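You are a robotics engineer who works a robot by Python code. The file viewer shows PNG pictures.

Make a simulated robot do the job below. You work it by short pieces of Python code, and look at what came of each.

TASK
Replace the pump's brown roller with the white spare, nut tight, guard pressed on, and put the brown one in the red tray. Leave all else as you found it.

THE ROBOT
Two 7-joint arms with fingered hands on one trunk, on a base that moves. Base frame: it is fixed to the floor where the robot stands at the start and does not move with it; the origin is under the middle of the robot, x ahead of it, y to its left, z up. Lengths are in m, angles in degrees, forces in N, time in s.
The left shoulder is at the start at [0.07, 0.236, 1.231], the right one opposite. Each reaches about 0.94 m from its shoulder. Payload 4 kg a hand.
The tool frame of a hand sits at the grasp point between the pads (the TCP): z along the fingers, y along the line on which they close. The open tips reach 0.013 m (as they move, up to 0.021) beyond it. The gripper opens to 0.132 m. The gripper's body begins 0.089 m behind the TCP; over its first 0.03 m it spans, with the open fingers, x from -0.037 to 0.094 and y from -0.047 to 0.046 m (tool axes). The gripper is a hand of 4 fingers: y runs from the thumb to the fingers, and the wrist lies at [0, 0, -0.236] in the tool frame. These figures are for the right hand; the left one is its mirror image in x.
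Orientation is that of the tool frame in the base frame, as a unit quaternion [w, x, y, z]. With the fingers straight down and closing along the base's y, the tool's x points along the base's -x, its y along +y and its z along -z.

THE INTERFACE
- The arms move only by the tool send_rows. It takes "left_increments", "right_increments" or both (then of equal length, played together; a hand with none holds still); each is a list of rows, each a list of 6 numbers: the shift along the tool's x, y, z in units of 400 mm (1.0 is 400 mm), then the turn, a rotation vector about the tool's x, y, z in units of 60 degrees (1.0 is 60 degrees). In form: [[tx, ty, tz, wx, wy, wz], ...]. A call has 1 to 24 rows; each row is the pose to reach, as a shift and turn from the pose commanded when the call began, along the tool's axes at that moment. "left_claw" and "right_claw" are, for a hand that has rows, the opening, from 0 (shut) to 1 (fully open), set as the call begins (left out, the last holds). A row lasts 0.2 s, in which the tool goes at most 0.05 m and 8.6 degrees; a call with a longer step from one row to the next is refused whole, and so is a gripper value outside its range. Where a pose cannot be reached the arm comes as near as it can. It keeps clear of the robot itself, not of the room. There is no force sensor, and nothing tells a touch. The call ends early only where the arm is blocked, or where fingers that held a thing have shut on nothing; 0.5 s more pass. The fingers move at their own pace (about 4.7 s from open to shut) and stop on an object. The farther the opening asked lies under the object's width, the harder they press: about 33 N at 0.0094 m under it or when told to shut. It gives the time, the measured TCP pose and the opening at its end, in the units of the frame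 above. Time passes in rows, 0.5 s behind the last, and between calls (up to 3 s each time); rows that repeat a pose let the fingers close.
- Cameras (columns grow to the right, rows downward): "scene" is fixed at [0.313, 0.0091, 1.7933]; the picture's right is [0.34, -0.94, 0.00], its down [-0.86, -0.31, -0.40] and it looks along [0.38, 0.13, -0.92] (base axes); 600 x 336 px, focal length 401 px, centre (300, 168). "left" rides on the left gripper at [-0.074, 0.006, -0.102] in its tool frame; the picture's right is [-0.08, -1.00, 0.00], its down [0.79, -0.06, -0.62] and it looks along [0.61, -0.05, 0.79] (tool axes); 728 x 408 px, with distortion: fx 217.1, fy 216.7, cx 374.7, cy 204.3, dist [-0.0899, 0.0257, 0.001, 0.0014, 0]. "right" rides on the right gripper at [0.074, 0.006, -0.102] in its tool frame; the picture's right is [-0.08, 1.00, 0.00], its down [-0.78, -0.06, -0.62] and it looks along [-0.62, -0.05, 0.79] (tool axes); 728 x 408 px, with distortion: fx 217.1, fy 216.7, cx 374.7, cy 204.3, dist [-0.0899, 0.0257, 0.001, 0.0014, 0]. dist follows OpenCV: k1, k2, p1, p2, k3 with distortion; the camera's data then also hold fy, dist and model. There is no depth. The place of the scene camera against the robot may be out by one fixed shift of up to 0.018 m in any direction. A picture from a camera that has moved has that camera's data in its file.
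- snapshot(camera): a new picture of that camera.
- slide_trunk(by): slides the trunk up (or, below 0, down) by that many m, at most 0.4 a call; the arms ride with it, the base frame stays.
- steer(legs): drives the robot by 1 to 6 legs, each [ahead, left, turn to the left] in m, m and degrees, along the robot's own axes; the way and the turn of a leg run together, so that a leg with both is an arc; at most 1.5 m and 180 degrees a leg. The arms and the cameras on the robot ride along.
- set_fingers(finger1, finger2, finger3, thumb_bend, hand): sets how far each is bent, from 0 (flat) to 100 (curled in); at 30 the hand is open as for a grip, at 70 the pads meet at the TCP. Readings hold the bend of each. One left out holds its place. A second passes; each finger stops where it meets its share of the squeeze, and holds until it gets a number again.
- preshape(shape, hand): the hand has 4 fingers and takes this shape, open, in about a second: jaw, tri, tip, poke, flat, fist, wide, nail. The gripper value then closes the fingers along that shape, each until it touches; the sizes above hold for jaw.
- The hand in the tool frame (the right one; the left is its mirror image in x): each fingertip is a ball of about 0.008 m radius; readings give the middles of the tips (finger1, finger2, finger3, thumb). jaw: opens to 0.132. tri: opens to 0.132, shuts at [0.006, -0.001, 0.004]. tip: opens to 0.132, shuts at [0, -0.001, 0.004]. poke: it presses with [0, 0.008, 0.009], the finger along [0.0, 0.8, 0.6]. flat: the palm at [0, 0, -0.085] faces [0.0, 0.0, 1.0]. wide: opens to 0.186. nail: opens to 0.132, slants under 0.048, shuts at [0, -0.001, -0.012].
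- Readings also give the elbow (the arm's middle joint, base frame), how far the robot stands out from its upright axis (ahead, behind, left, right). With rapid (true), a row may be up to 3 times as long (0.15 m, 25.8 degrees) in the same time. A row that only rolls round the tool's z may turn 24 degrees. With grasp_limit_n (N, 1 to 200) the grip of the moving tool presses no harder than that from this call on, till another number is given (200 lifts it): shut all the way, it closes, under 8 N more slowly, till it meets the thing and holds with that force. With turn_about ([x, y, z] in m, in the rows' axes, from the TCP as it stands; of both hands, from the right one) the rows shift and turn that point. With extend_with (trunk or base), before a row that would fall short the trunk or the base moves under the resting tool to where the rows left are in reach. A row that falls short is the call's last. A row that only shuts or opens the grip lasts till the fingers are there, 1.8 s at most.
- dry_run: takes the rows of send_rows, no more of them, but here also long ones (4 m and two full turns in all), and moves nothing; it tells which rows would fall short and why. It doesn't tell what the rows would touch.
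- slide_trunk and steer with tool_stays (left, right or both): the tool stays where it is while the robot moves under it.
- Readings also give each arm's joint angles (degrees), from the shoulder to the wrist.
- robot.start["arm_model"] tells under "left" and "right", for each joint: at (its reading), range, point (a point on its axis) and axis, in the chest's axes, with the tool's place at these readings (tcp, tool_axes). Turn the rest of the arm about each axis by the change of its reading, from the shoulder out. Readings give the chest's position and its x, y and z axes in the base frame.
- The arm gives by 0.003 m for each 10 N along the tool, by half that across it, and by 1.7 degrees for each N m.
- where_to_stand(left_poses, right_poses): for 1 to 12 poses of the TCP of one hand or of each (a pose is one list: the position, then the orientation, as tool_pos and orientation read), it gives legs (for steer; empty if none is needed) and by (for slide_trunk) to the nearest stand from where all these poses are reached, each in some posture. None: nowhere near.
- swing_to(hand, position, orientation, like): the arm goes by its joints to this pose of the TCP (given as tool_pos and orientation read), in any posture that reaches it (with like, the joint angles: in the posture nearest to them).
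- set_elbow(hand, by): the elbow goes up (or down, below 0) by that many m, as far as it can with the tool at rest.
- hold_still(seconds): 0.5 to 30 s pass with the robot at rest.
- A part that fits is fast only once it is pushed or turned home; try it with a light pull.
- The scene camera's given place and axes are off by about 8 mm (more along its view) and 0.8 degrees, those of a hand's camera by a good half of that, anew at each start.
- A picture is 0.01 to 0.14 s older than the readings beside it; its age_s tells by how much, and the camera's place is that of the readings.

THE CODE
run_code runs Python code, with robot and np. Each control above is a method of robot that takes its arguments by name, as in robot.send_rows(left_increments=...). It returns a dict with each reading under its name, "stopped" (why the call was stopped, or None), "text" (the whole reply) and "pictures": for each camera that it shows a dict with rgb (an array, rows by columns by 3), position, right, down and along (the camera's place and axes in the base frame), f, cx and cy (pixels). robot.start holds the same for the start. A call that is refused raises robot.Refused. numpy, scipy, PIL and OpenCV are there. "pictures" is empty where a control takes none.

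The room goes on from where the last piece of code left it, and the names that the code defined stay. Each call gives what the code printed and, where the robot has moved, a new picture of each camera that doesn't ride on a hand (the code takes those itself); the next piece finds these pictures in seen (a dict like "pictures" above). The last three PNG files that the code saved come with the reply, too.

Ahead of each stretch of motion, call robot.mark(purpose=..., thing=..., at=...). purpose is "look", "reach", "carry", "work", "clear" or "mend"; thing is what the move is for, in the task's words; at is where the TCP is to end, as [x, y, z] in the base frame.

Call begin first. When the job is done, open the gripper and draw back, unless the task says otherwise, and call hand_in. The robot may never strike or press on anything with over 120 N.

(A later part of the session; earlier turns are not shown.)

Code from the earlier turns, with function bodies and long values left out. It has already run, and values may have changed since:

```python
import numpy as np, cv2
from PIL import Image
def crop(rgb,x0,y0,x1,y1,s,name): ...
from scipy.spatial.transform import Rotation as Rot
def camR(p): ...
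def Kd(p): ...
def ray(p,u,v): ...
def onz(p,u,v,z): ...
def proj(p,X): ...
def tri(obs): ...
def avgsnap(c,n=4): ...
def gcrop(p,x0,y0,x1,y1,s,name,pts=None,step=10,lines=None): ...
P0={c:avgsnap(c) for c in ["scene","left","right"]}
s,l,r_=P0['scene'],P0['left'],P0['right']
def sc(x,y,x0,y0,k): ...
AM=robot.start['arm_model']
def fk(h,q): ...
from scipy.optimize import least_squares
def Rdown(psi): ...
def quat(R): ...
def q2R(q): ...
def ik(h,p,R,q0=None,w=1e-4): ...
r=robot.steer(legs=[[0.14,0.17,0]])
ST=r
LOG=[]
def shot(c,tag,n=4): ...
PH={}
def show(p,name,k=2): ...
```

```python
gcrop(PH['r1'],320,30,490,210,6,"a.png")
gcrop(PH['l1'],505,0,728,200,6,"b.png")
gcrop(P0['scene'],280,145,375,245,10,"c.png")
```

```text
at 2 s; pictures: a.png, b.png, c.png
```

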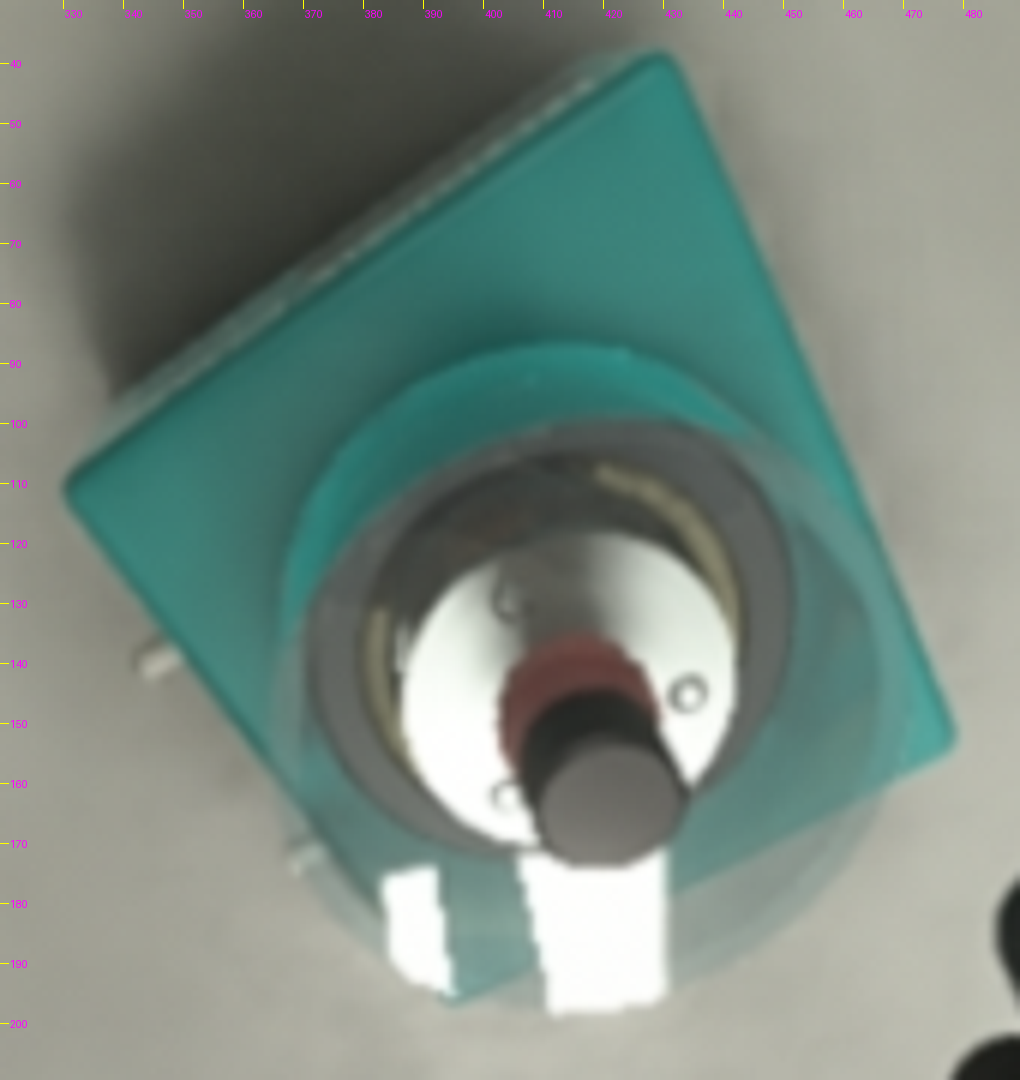

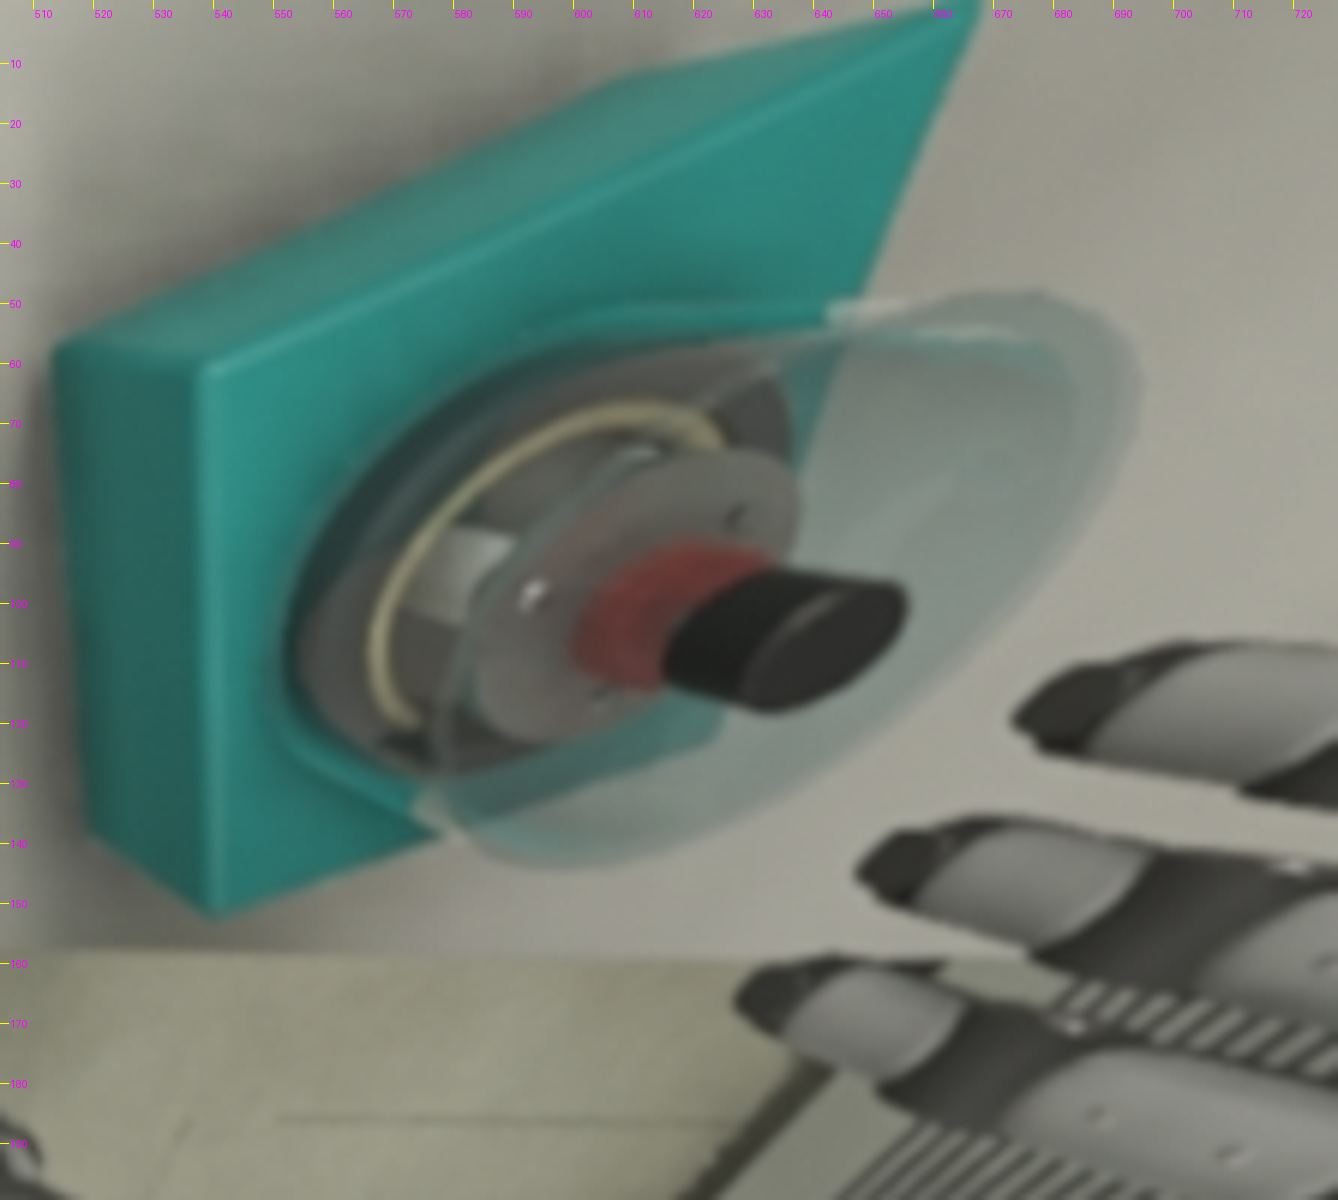

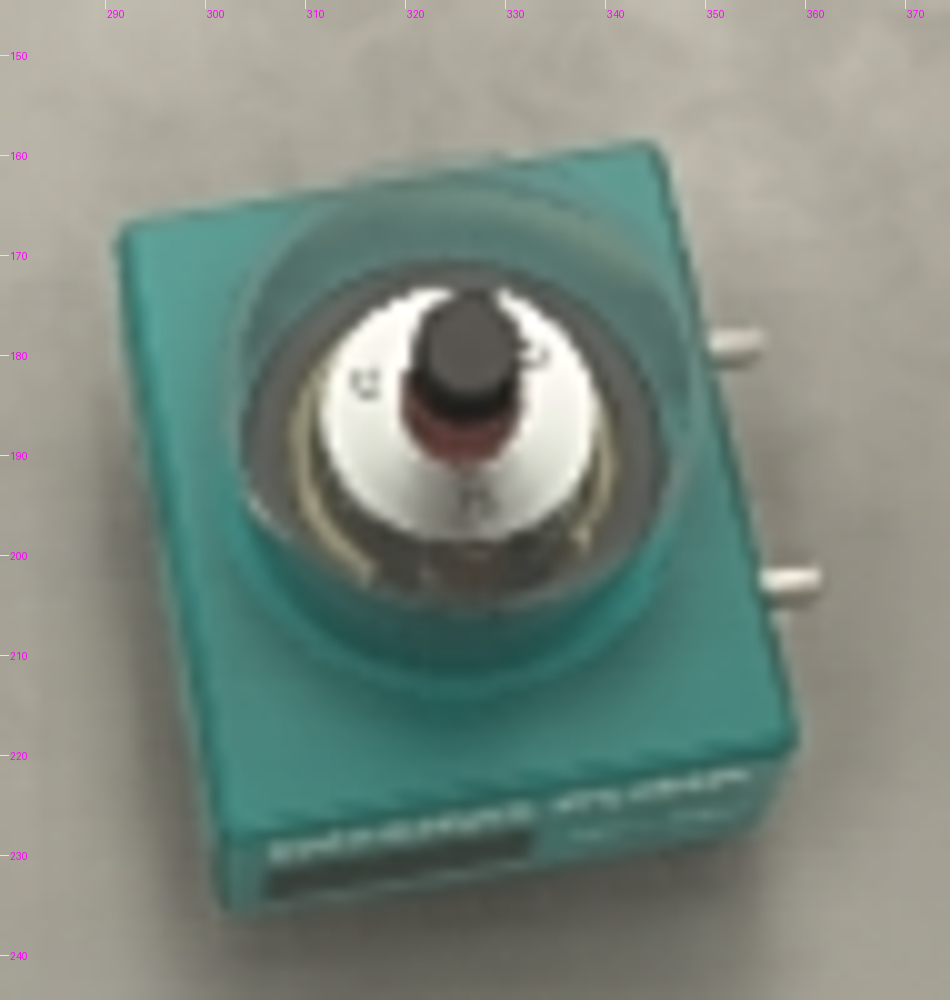

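```python
for c,t in [('scene','s0'),('left','l0'),('right','r0')]:
    PH[t]=P0[c];PH[t]['cam']=c;PH[t]['ST']=robot.start
gcrop(PH['r1'],570,10,728,260,4,"a.png")
gcrop(PH['l1'],110,0,360,170,5,"b.png")
gcrop(PH['s1'],10,40,230,210,6,"c.png")
```

```text
at 2 s; pictures: a.png, b.png, c.png
```

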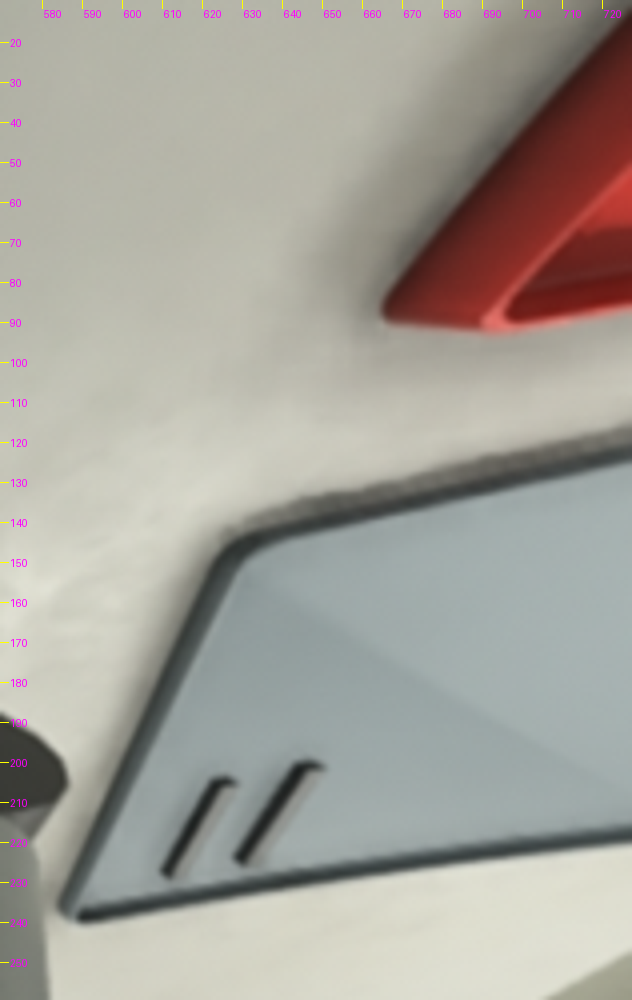

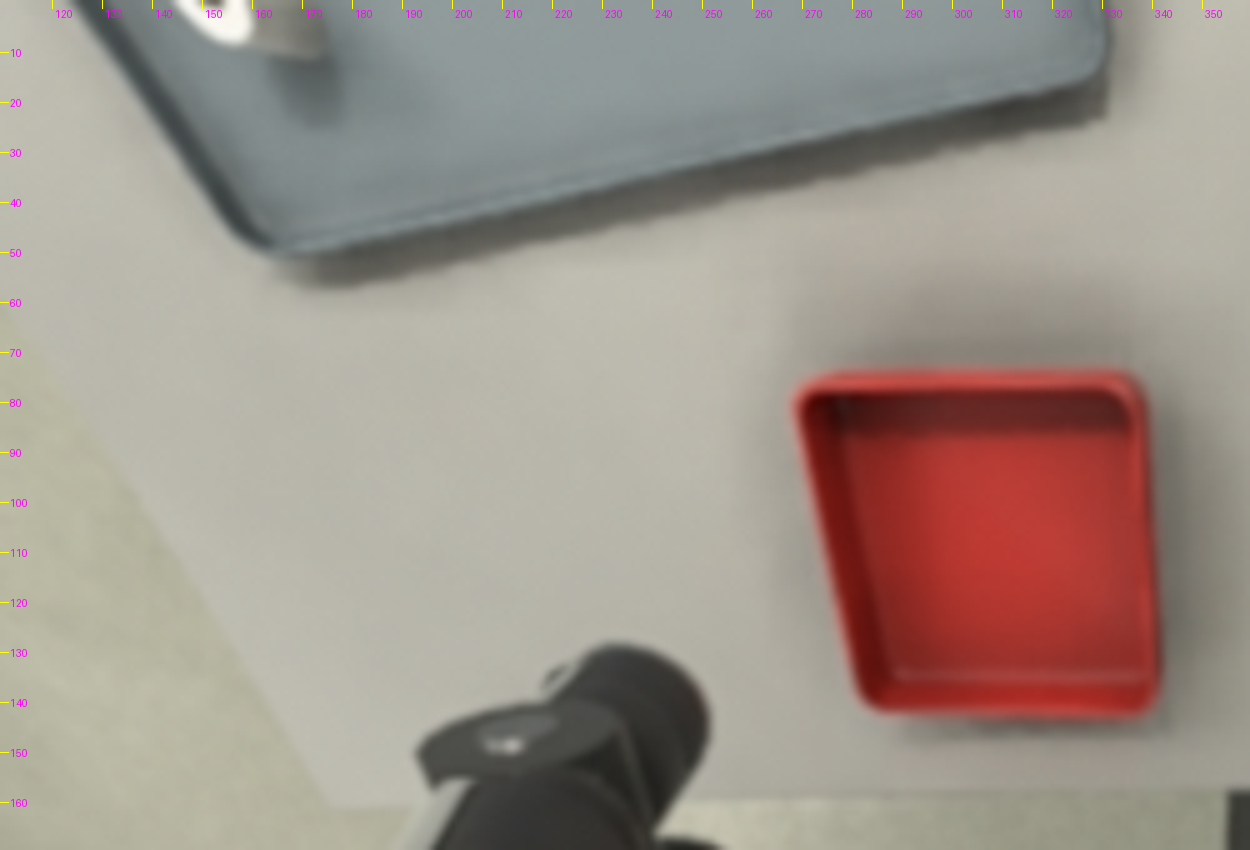

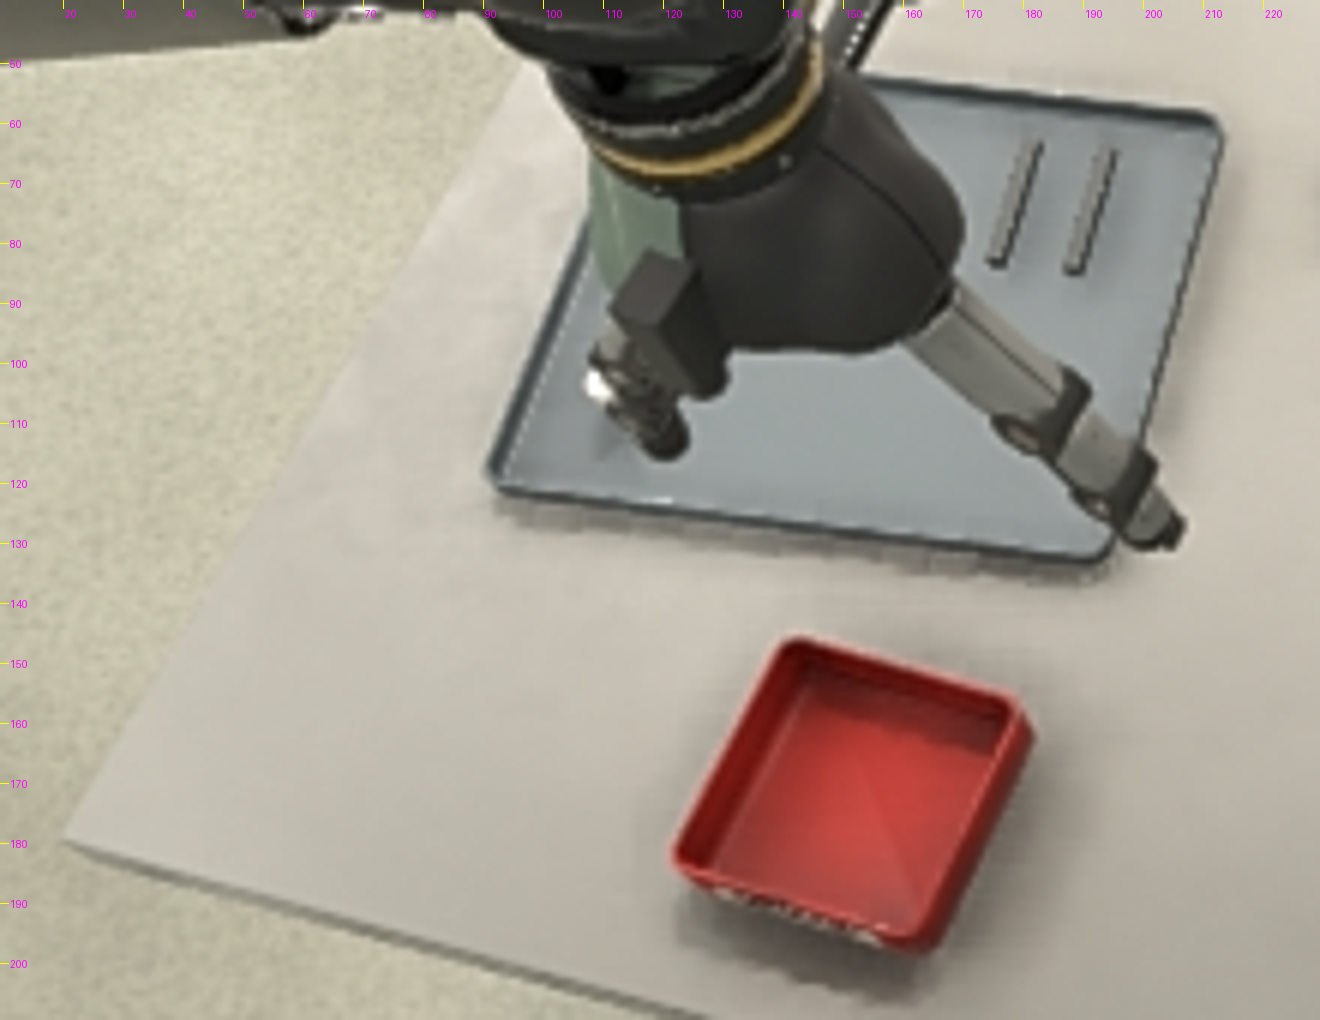

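```python
OBS={
'knob':{'r1':(421.3,163.6),'l1':(641.5,107.5),'s0':(326.3,178.6)},
'pinL':{'r1':(434.1,145.1),'l1':(593.5,98.5),'s0':(316,182.8)},
'pinR':{'r1':(404.2,162.2),'l1':(627,85.5),'s0':(333,180)},
'pinN':{'r1':(404.4,129.6),'l1':(604.5,116),'s0':(327,194.3)},
'pFL':{'r1':(430,38.5),'l1':(540,152),'s0':(301.7,228),'l0':(473,36.5)},
'pFR':{'r1':(330.5,111),'l1':(623,122.5),'s0':(359,219),'r0':(460,202)},
'pBL':{'r1':(478.5,153.5),'l1':(539,61),'s0':(291.5,167.3)},
'pBR':{'r1':(394,197),'s0':(345,158.7)},
'tFR':{'r0':(228.5,156.5),'r1':(54,68.5)},
'tBR':{'s0':(528.3,61.7),'r0':(334.3,329)},
'tFL':{'l1':(175.5,161),'s0':(20,179.5)},
'redFR':{'l1':(336.5,76),'s0':(178.3,156),'r1':(692,90.5)},
'redFL':{'l1':(270.5,76.5),'s0':(141,146)},
'redNL':{'l1':(283,141),'s0':(122,183.7),'l0':(153,41)},
'redNR':{'l1':(340,141.5),'s0':(163.5,197.5),'l0':(222.5,42)},
'railRn':{'r0':(658,247),'r1':(626,205),'s0':(188.5,84)},
'railLn':{'r0':(678.5,244.5),'r1':(648,201),'s0':(175.7,82.7)},
'railRf':{'r0':(644,264),'r1':(613.5,229),'s0':(194.2,64.2)},
'railLf':{'r0':(661,262),'r1':(631.5,226),'s0':(181.7,63)},
'cardBR':{'r0':(440,278),'r1':(373.5,247),'s0':sc(1090,803,225,0,7)},
'white':{'l1':(151,-0.5),'s0':sc(250,505,80,40,8)},
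}
CAL={'scene':np.zeros(6),'left':np.zeros(6),'right':np.zeros(6)}
def orth(R):
    U,_,V=np.linalg.svd(R);return U@V
def cor(p,cal=None):
    c=(CAL if cal is None else cal)[p['cam']];R=orth(camR(p));q=dict(p)
    q['position']=np.array(p['position'])+R@c[:3];R2=R@Rot.from_rotvec(c[3:]).as_matrix()
    q['right'],q['down'],q['along']=R2.T;return q
def fproj(p,X):
    X=np.atleast_2d(X);Xc=(X-p['position'])@camR(p);x=Xc[:,0]/Xc[:,2];y=Xc[:,1]/Xc[:,2]
    k1,k2,p1,p2,k3=p.get('dist',np.zeros(5));r2=x*x+y*y;g=1+k1*r2+k2*r2*r2
    return np.c_[p['f']*(x*g+2*p1*x*y+p2*(r2+2*x*x))+p['cx'],p.get('fy',p['f'])*(y*g+p1*(r2+2*y*y)+2*p2*x*y)+p['cy']]
def bundle(OBS,same=[]):
    names=list(OBS);X0=np.array([tri([(PH[t],*uv) for t,uv in OBS[n].items()])[0] for n in names])
    tags=sorted({t for n in names for t in OBS[n]})
    def f(x):
        cal={'scene':x[:6],'left':x[6:12],'right':x[12:18]};X=x[18:].reshape(-1,3);C={t:cor(PH[t],cal) for t in tags};o=[]
        for n,Xi in zip(names,X):
            for t,uv in OBS[n].items(): o+=list((fproj(C[t],Xi)[0]-uv)/0.6)
        o+=list(x[:3]/0.012)+list(x[3:6]/0.012)+list(x[6:9]/0.003)+list(x[9:12]/0.006)+list(x[12:15]/0.003)+list(x[15:18]/0.006)
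        for g in same:
            z=np.array([X[names.index(n),2] for n in g]);o+=list((z-z.mean())/0.0003)
        return np.array(o)
    s_=least_squares(f,np.r_[np.zeros(18),X0.ravel()],loss='soft_l1',x_scale=0.01)
    x=s_.x;print('rms',np.sqrt(np.mean(s_.fun**2)));sd=np.sqrt(np.diag(np.linalg.inv(s_.jac.T@s_.jac)))
    print(x[:18].reshape(3,6).round(4),sd[:18].reshape(3,6).round(4))
    for i,n in enumerate(names):print(n,x[18+3*i:21+3*i].round(4),sd[18+3*i:21+3*i].round(4))
    return {'scene':x[:6],'left':x[6:12],'right':x[12:18]},dict(zip(names,x[18:].reshape(-1,3)))
CAL,PT=bundle(OBS,[['pinL','pinR','pinN'],['pFL','pFR','pBL','pBR'],['tFR','tBR','tFL'],['redFR','redFL','redNL','redNR'],['railRn','railLn','railRf','railLf']])
for t,h in [('r0','right'),('r1','right'),('l0','left'),('l1','left')]:
    p=PH[t];R=q2R(p['ST'][h+'_orientation']);print(t,(R.T@(p['position']-np.array(p['ST'][h+'_tool_pos']))).round(4),(R.T@camR(p)).round(4).T.ravel())
print(repr(PH['r1']['position']),repr(ST['right_orientation']),PH['r1']['right'].tolist())
```

```text
rms 0.6491597514950578
[[-0.0029  0.0041  0.0149 -0.      0.0003 -0.0047]
 [-0.0003  0.0015  0.      0.0022  0.0015  0.0011]
 [-0.0002  0.0009  0.0009 -0.0051  0.0029 -0.0019]] [[0.0045 0.0054 0.0038 0.0059 0.0047 0.0029]
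 [0.0023 0.0026 0.0022 0.0048 0.0027 0.0029]
 [0.0023 0.0023 0.0025 0.0034 0.0029 0.0027]]
knob [0.6274 0.0662 1.0123] [0.0025 0.0023 0.0026]
pinL [0.6278 0.0869 0.9711] [0.0025 0.0023 0.0026]
pinR [0.6454 0.0556 0.971 ] [0.0025 0.0024 0.0026]
pinN [0.6091 0.0557 0.9711] [0.0025 0.0023 0.0026]
pFL [0.5339 0.0848 0.932 ] [0.0025 0.0023 0.0026]
pFR [ 0.595  -0.0243  0.932 ] [0.0026 0.0024 0.0026]
pBL [0.6597 0.1557 0.9321] [0.0026 0.0024 0.0026]
pBR [0.7222 0.0457 0.932 ] [0.0029 0.0025 0.0026]
tFR [ 0.5271 -0.3985  0.8581] [0.0029 0.0031 0.0033]
tBR [ 1.2263 -0.3506  0.8582] [0.007  0.0042 0.0033]
tFL [0.4302 0.7879 0.8582] [0.0034 0.0045 0.0033]
redFR [0.6105 0.43   0.8913] [0.0027 0.0028 0.0027]
redFL [0.6046 0.5313 0.8912] [0.0028 0.0027 0.0027]
redNL [0.5    0.5267 0.8912] [0.0028 0.0029 0.0027]
redNR [0.5054 0.4247 0.8912] [0.0028 0.0026 0.0027]
railRn [0.8208 0.5151 0.8706] [0.0036 0.0037 0.0038]
railLn [0.8129 0.5507 0.8706] [0.0036 0.0039 0.0039]
railRf [0.8885 0.5317 0.8707] [0.004  0.0039 0.0039]
railLf [0.8815 0.5662 0.8707] [0.0041 0.0041 0.0039]
cardBR [ 0.9157 -0.      0.8575] [0.0046 0.0027 0.0042]
white [0.6831 0.6577 0.9051] [0.0028 0.0052 0.0063]
r0 [ 0.076   0.006  -0.1022] [-7.750e-02  9.970e-01  9.000e-04 -7.851e-01 -6.040e-02 -6.165e-01
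 -6.145e-01 -4.860e-02  7.874e-01]
r1 [ 0.0738  0.0068 -0.1031] [-7.820e-02  9.969e-01  6.000e-04 -7.854e-01 -6.120e-02 -6.161e-01
 -6.141e-01 -4.870e-02  7.878e-01]
l0 [-0.0754  0.005  -0.1016] [-7.690e-02 -9.971e-01 -9.000e-04  7.852e-01 -6.000e-02 -6.164e-01
  6.145e-01 -4.820e-02  7.875e-01]
l1 [-0.0743  0.0038 -0.1013] [-7.640e-02 -9.971e-01  7.000e-04  7.843e-01 -6.050e-02 -6.175e-01
  6.157e-01 -4.670e-02  7.864e-01]
array([0.5318, 0.0316, 1.1875]) [-0.001, 0.0, 1.0, 0.0] [0.0782, 0.9969, -0.0008]
at 2 s; pictures: none, as the robot has not moved
```

```python
print(PH['l1']['position']-PH['l0']['position'],PH['r1']['position']-PH['r0']['position'])
def circ(c,r,R=np.eye(3),n=60):
    a=np.linspace(0,2*np.pi,n+1);return np.array(c)+(np.c_[np.cos(a),np.sin(a),0*a]*r)@R.T
AX=np.array([0.6274,0.0661])
def ov(tag,box,k,name,cs,pts=None):
    p=cor(PH[tag]);gcrop(p,*box,k,name,lines=[fproj(p,c) for c in cs],pts=None if pts is None else fproj(p,np.array(pts)))
cs=[circ([*AX,z],rr) for z,rr in [(1.0123,0.011),(0.9943,0.011),(0.9943,0.05),(0.971,0.030),(0.932,0.05),(0.971,0.0135)]]
ov('r1',(350,70,490,210),7,'a.png',cs);ov('l1',(540,30,700,160),7,'b.png',cs)
```

```text
[ 0.1426  0.1676 -0.0012] [0.1435 0.1694 0.0003]
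at 2 s; pictures: a.png, b.png
```

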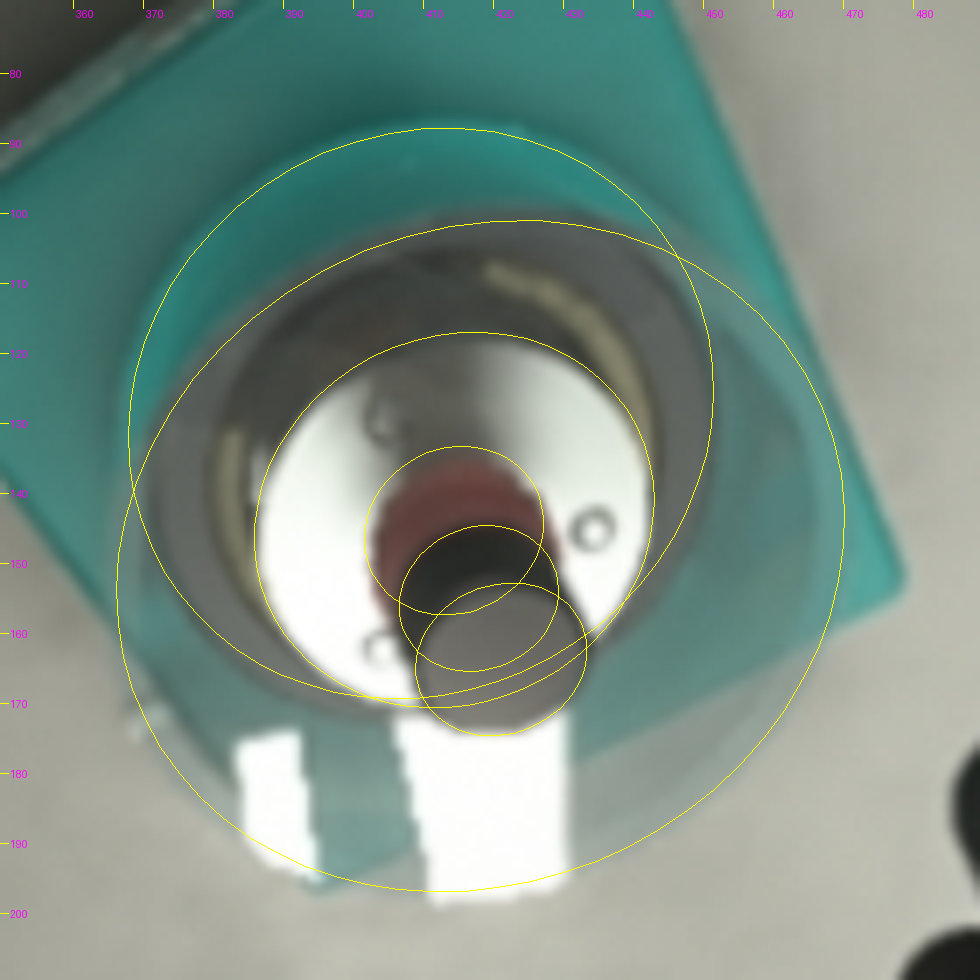

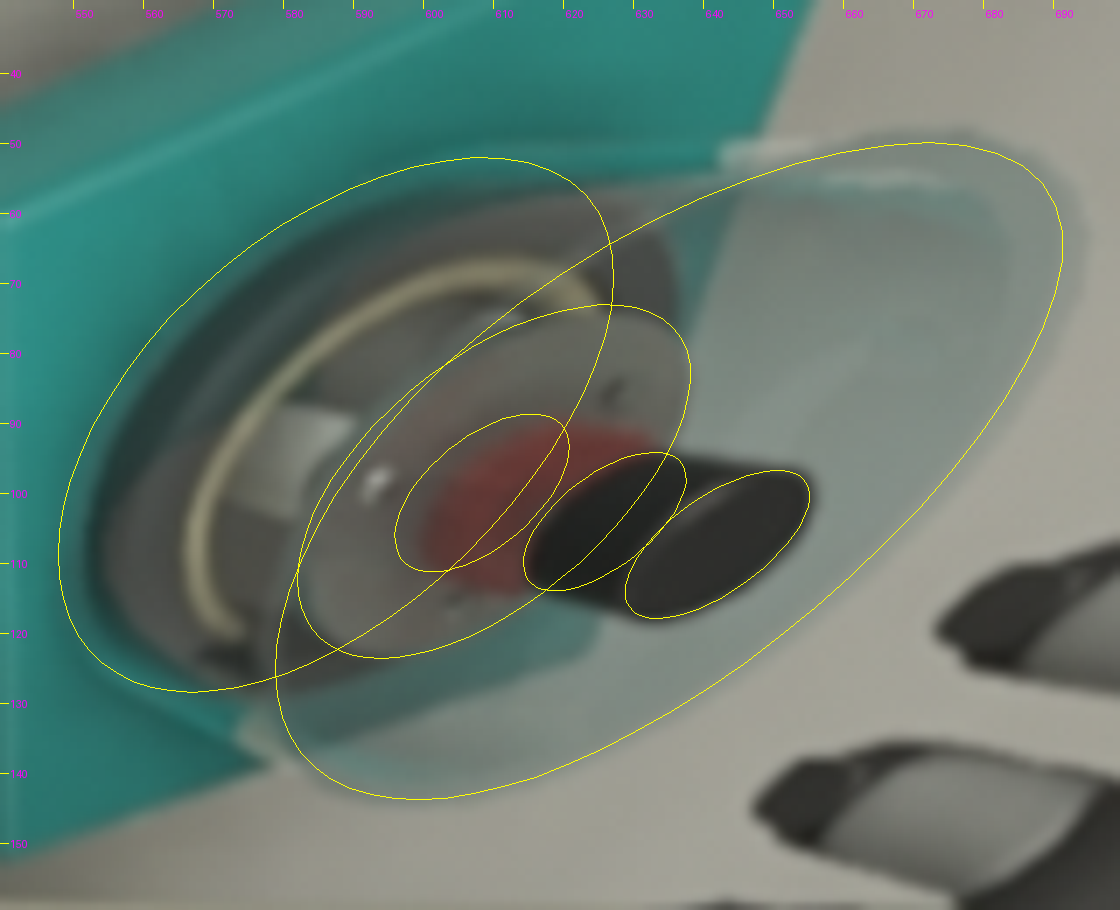

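```python
CMD={'right':[np.array([0.606,0.0253,1.0848]),Rdown(0)],'left':[np.array([0.5846,0.3705,1.1595]),Rdown(0)]}
YAW={'right':0.,'left':0.}
def yawof(R): return np.degrees(np.arctan2(-R[0,1],R[1,1]))
def rep(r,hs):
    print('t',r['t'],'stopped:',r['stopped'])
    for h in hs:
        p=np.array(r[h+'_tool_pos']);R=q2R(r[h+'_orientation'])
        e=np.degrees(Rot.from_matrix(R@CMD[h][1].T).as_rotvec())
        print(h,'cmd',CMD[h][0].round(4),'yaw',round(YAW[h],1),'meas-cmd mm',((p-CMD[h][0])*1000).round(1),'rot err',e.round(2),'open',r[h+'_opening'],'\n  q',r[h+'_joint angles'],'bend',r[h+'_bend'],'\n  tips',r[h+'_fingertips'],'chest z',r['chest position'][2])
        LOG.append((h,r['t'],CMD[h][0].copy(),CMD[h][1].copy(),p,R,r[h+'_joint angles'],r[h+'_fingertips'],r[h+'_opening']))
def torows(h,poses):
    p0,R0=CMD[h]
    return [list(map(float,np.r_[R0.T@(p-p0)/0.4,np.degrees(Rot.from_matrix(R0.T@R).as_rotvec())/60])) for p,R in poses]
def play(plan,claw={},quiet=False,**kw):
    global ST
    n=max(len(v) for v in plan.values());a={}
    for h,ps in plan.items():
        ps=list(ps)+[ps[-1]]*(n-len(ps));a[h+'_increments']=torows(h,ps)
        if h in claw:a[h+'_claw']=float(np.clip(claw[h]/0.132,0,1))
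    r=robot.send_rows(**a,**kw);ST=r
    for h,ps in plan.items():
        y=YAW[h]
        for p,R in ps: y+=(yawof(R)-y+180)%360-180
        YAW[h]=y;CMD[h]=[np.array(ps[-1][0],float),np.array(ps[-1][1])]
    rep(r,plan.keys())
    if r['stopped']:print(r['text'])
    return r
def path(h,wps,R1=None,n=None,vmax=0.035,wmax=7.5,rnd=0.02,yaw=None):
    p0,R0=CMD[h];P_=[p0]+[np.array(w,float) for w in wps]
    pts=[P_[0]]
    for a,b,c in zip(P_,P_[1:],P_[2:]):
        d1=np.linalg.norm(b-a);d2=np.linalg.norm(c-b);k=min(rnd,d1*.5,d2*.5)
        u=b+(a-b)*k/max(d1,1e-9);v=b+(c-b)*k/max(d2,1e-9)
        pts+=[(1-t)**2*u+2*t*(1-t)*b+t*t*v for t in np.linspace(0,1,9)]
    pts=np.array(pts+[P_[-1]]);L=np.r_[0,np.cumsum(np.linalg.norm(np.diff(pts,axis=0),axis=1)+1e-12)]
    if yaw is not None:
        dy=yaw-YAW[h];Rm=Rot.from_euler('z',dy,degrees=True).as_matrix()@R0
        R1=Rdown(yaw) if R1 is None else R1
    else:
        dy=0;Rm=R0;R1=R0 if R1 is None else R1
    rv=Rot.from_matrix(Rm.T@R1).as_rotvec();ang=abs(dy)+np.degrees(np.linalg.norm(rv))
    if n is None:n=int(max(3,np.ceil(L[-1]/vmax*1.25),np.ceil(ang/wmax*1.25)))
    t=np.arange(1,n+1)/n;a=0.2
    s_=np.where(t<a,t*t/(2*a),np.where(t>1-a,1-a-(1-t)**2/(2*a),t-a/2))/(1-a)
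    return [(np.array([np.interp(x*L[-1],L,pts[:,i]) for i in range(3)]),Rot.from_euler('z',dy*x,degrees=True).as_matrix()@R0@Rot.from_rotvec(rv*x).as_matrix()) for x in s_]
def stay(h,n=1): return [(CMD[h][0].copy(),CMD[h][1].copy())]*n
robot.mark(purpose="reach",thing="guard",at=[0.6274,0.0661,1.010])
ST=robot.preshape(shape="tip",hand="right");rep(ST,['right'])
r=play({'right':path('right',[[0.6274,0.0661,1.06],[0.6274,0.0661,1.034]],n=13)},claw={'right':0.044})
print(r['pictures'].keys())
show(shot('right','r2'),'a.png');gcrop(shot('left','l2'),505,0,728,200,5,"b.png")
```

```text
t 3.2 stopped: None
right cmd [0.606  0.0253 1.0848] yaw 0.0 meas-cmd mm [-1.4 -0.8  1.2] rot err [0.11 0.11 0.  ] open 0.1321 
  q [125.5, 33.2, -104.1, 113.8, -83.7, 29.2, 78.5] bend [2.0, 30.0, 2.0, 25.0] 
  tips [[0.023, 0.1013, -0.0113], [0.0, 0.0742, 0.0052], [-0.0236, 0.101, -0.0114], [-0.0003, -0.0756, 0.0038]] chest z 1.231
t 6.7 stopped: None
right cmd [0.6274 0.0661 1.034 ] yaw 0.0 meas-cmd mm [-1.3 -1.4  1.3] rot err [0.11 0.11 0.  ] open 0.0432 
  q [126.2, 24.4, -115.3, 110.6, -69.9, 27.3, 83.7] bend [3.0, 57.0, 3.0, 57.0] 
  tips [[0.023, 0.1002, -0.0099], [0.0004, 0.0293, 0.0048], [-0.023, 0.0997, -0.0099], [-0.0001, -0.0306, 0.0033]] chest z 1.2309
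dict_keys([])
at 7 s; pictures: scene, a.png, b.png
```

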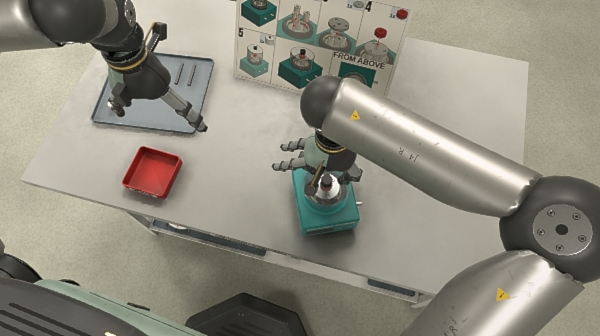

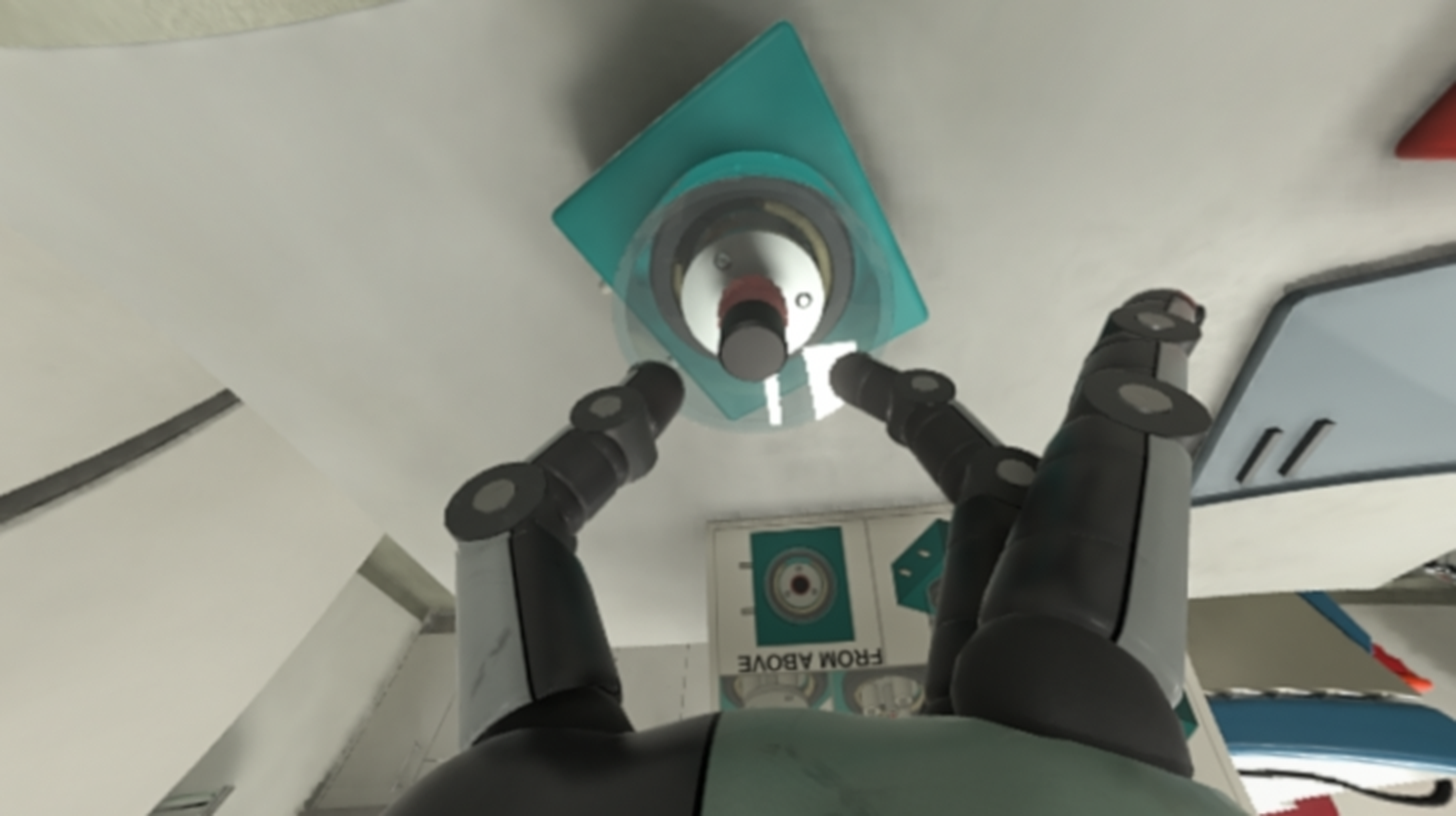

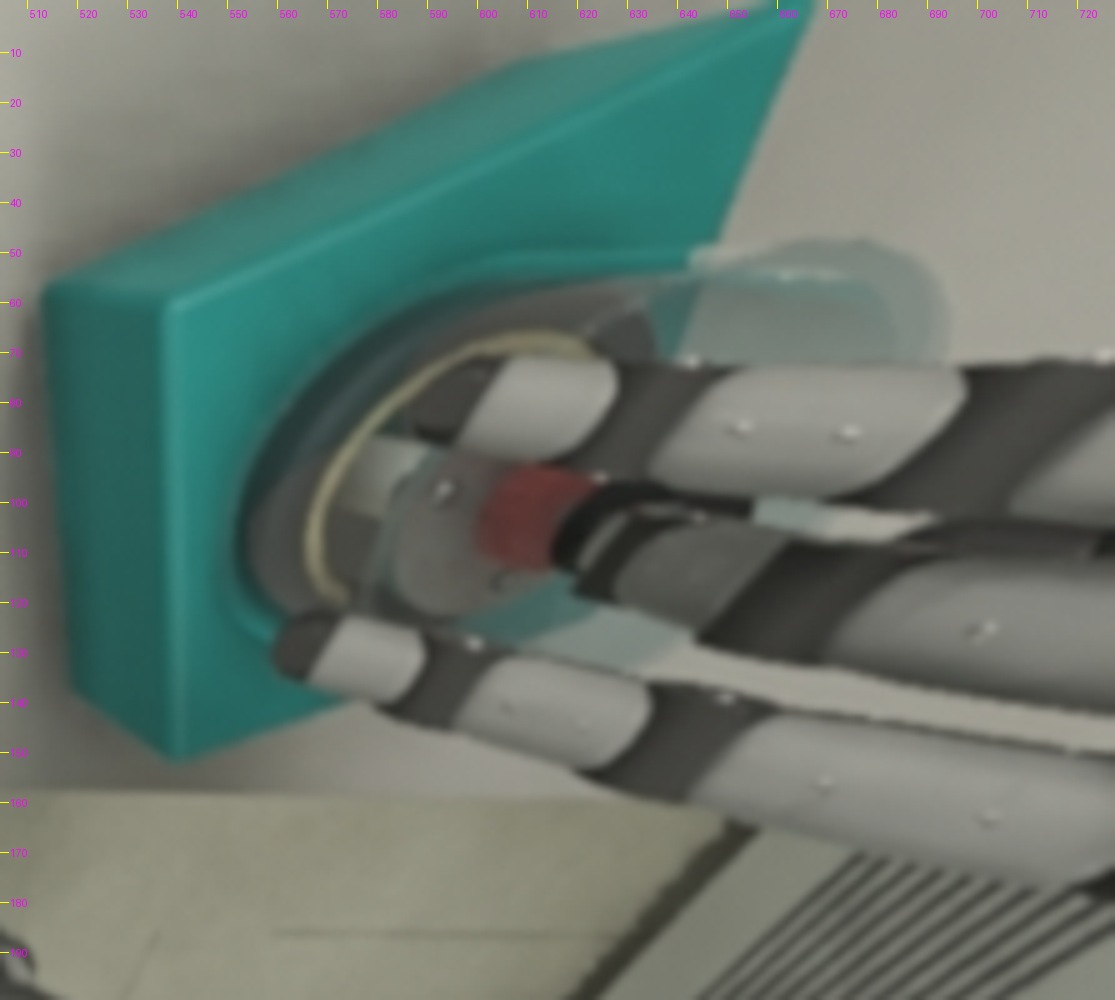

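```python
print(PH['l2']['position'],PH['l1']['position'],ST['left_tool_pos'])
for t,h in [('r2','right'),('l2','left')]:
    p=PH[t];R=q2R(p['ST'][h+'_orientation']);print(t,(R.T@(p['position']-np.array(p['ST'][h+'_tool_pos']))).round(4),(R.T@camR(p)).round(4).T.ravel())
MOUNT={'right':(np.array([0.0745,0.0058,-0.102]),orth(np.array([[-0.0775,0.997,0.0005],[-0.785,-0.0607,-0.6165],[-0.6146,-0.0482,0.7873]]).T))}
MOUNT['left']=(MOUNT['right'][0]*[-1,1,1],orth(np.array([[-0.0775,-0.997,-0.0005],[0.785,-0.0607,-0.6165],[0.6146,-0.0482,0.7873]]).T))
def toolcam(h,p=None):
    q=dict(PH['r1'] if p is None else p);q['cam']=h;q['position']=MOUNT[h][0];q['right'],q['down'],q['along']=MOUNT[h][1].T;return q
def sph(p,c,r):
    c=np.array(c,float);d=c-p['position'];D=np.linalg.norm(d);d/=D
    a=np.cross(d,[0.3,0.5,0.1]);a/=np.linalg.norm(a);b=np.cross(d,a)
    return circ(c-d*r*r/D,r*np.sqrt(1-r*r/D/D),np.c_[a,b,d])
tc=cor(toolcam('right',PH['r2']));tp=ST['right_fingertips']
gcrop(tc,290,100,460,230,8,'a.png',lines=[fproj(tc,sph(tc,tp[1],0.008)),fproj(tc,sph(tc,tp[3],0.0095))]+[fproj(cor(PH['r2']),c) for c in cs])
tc=cor(toolcam('right',PH['r1']));tp=PH['r1']['ST']['right_fingertips']
gcrop(tc,220,120,560,250,4,'b.png',lines=[fproj(tc,sph(tc,tp[i],0.008 if i<3 else 0.0095)) for i in range(4)])
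gcrop(PH['r2'],265,0,480,230,5,'c.png')
```

```text
[0.6588 0.3751 1.2608] [0.6591 0.3754 1.2607] [0.5845, 0.3705, 1.1609]
r2 [ 0.0756  0.0059 -0.101 ] [-0.0774  0.997   0.0026 -0.7847 -0.0593 -0.617  -0.6149 -0.0498  0.7871]
l2 [-0.0743  0.0043 -0.0999] [-7.640e-02 -9.971e-01  9.000e-04  7.831e-01 -6.050e-02 -6.189e-01
  6.171e-01 -4.660e-02  7.854e-01]
at 7 s; pictures: a.png, b.png, c.png
```

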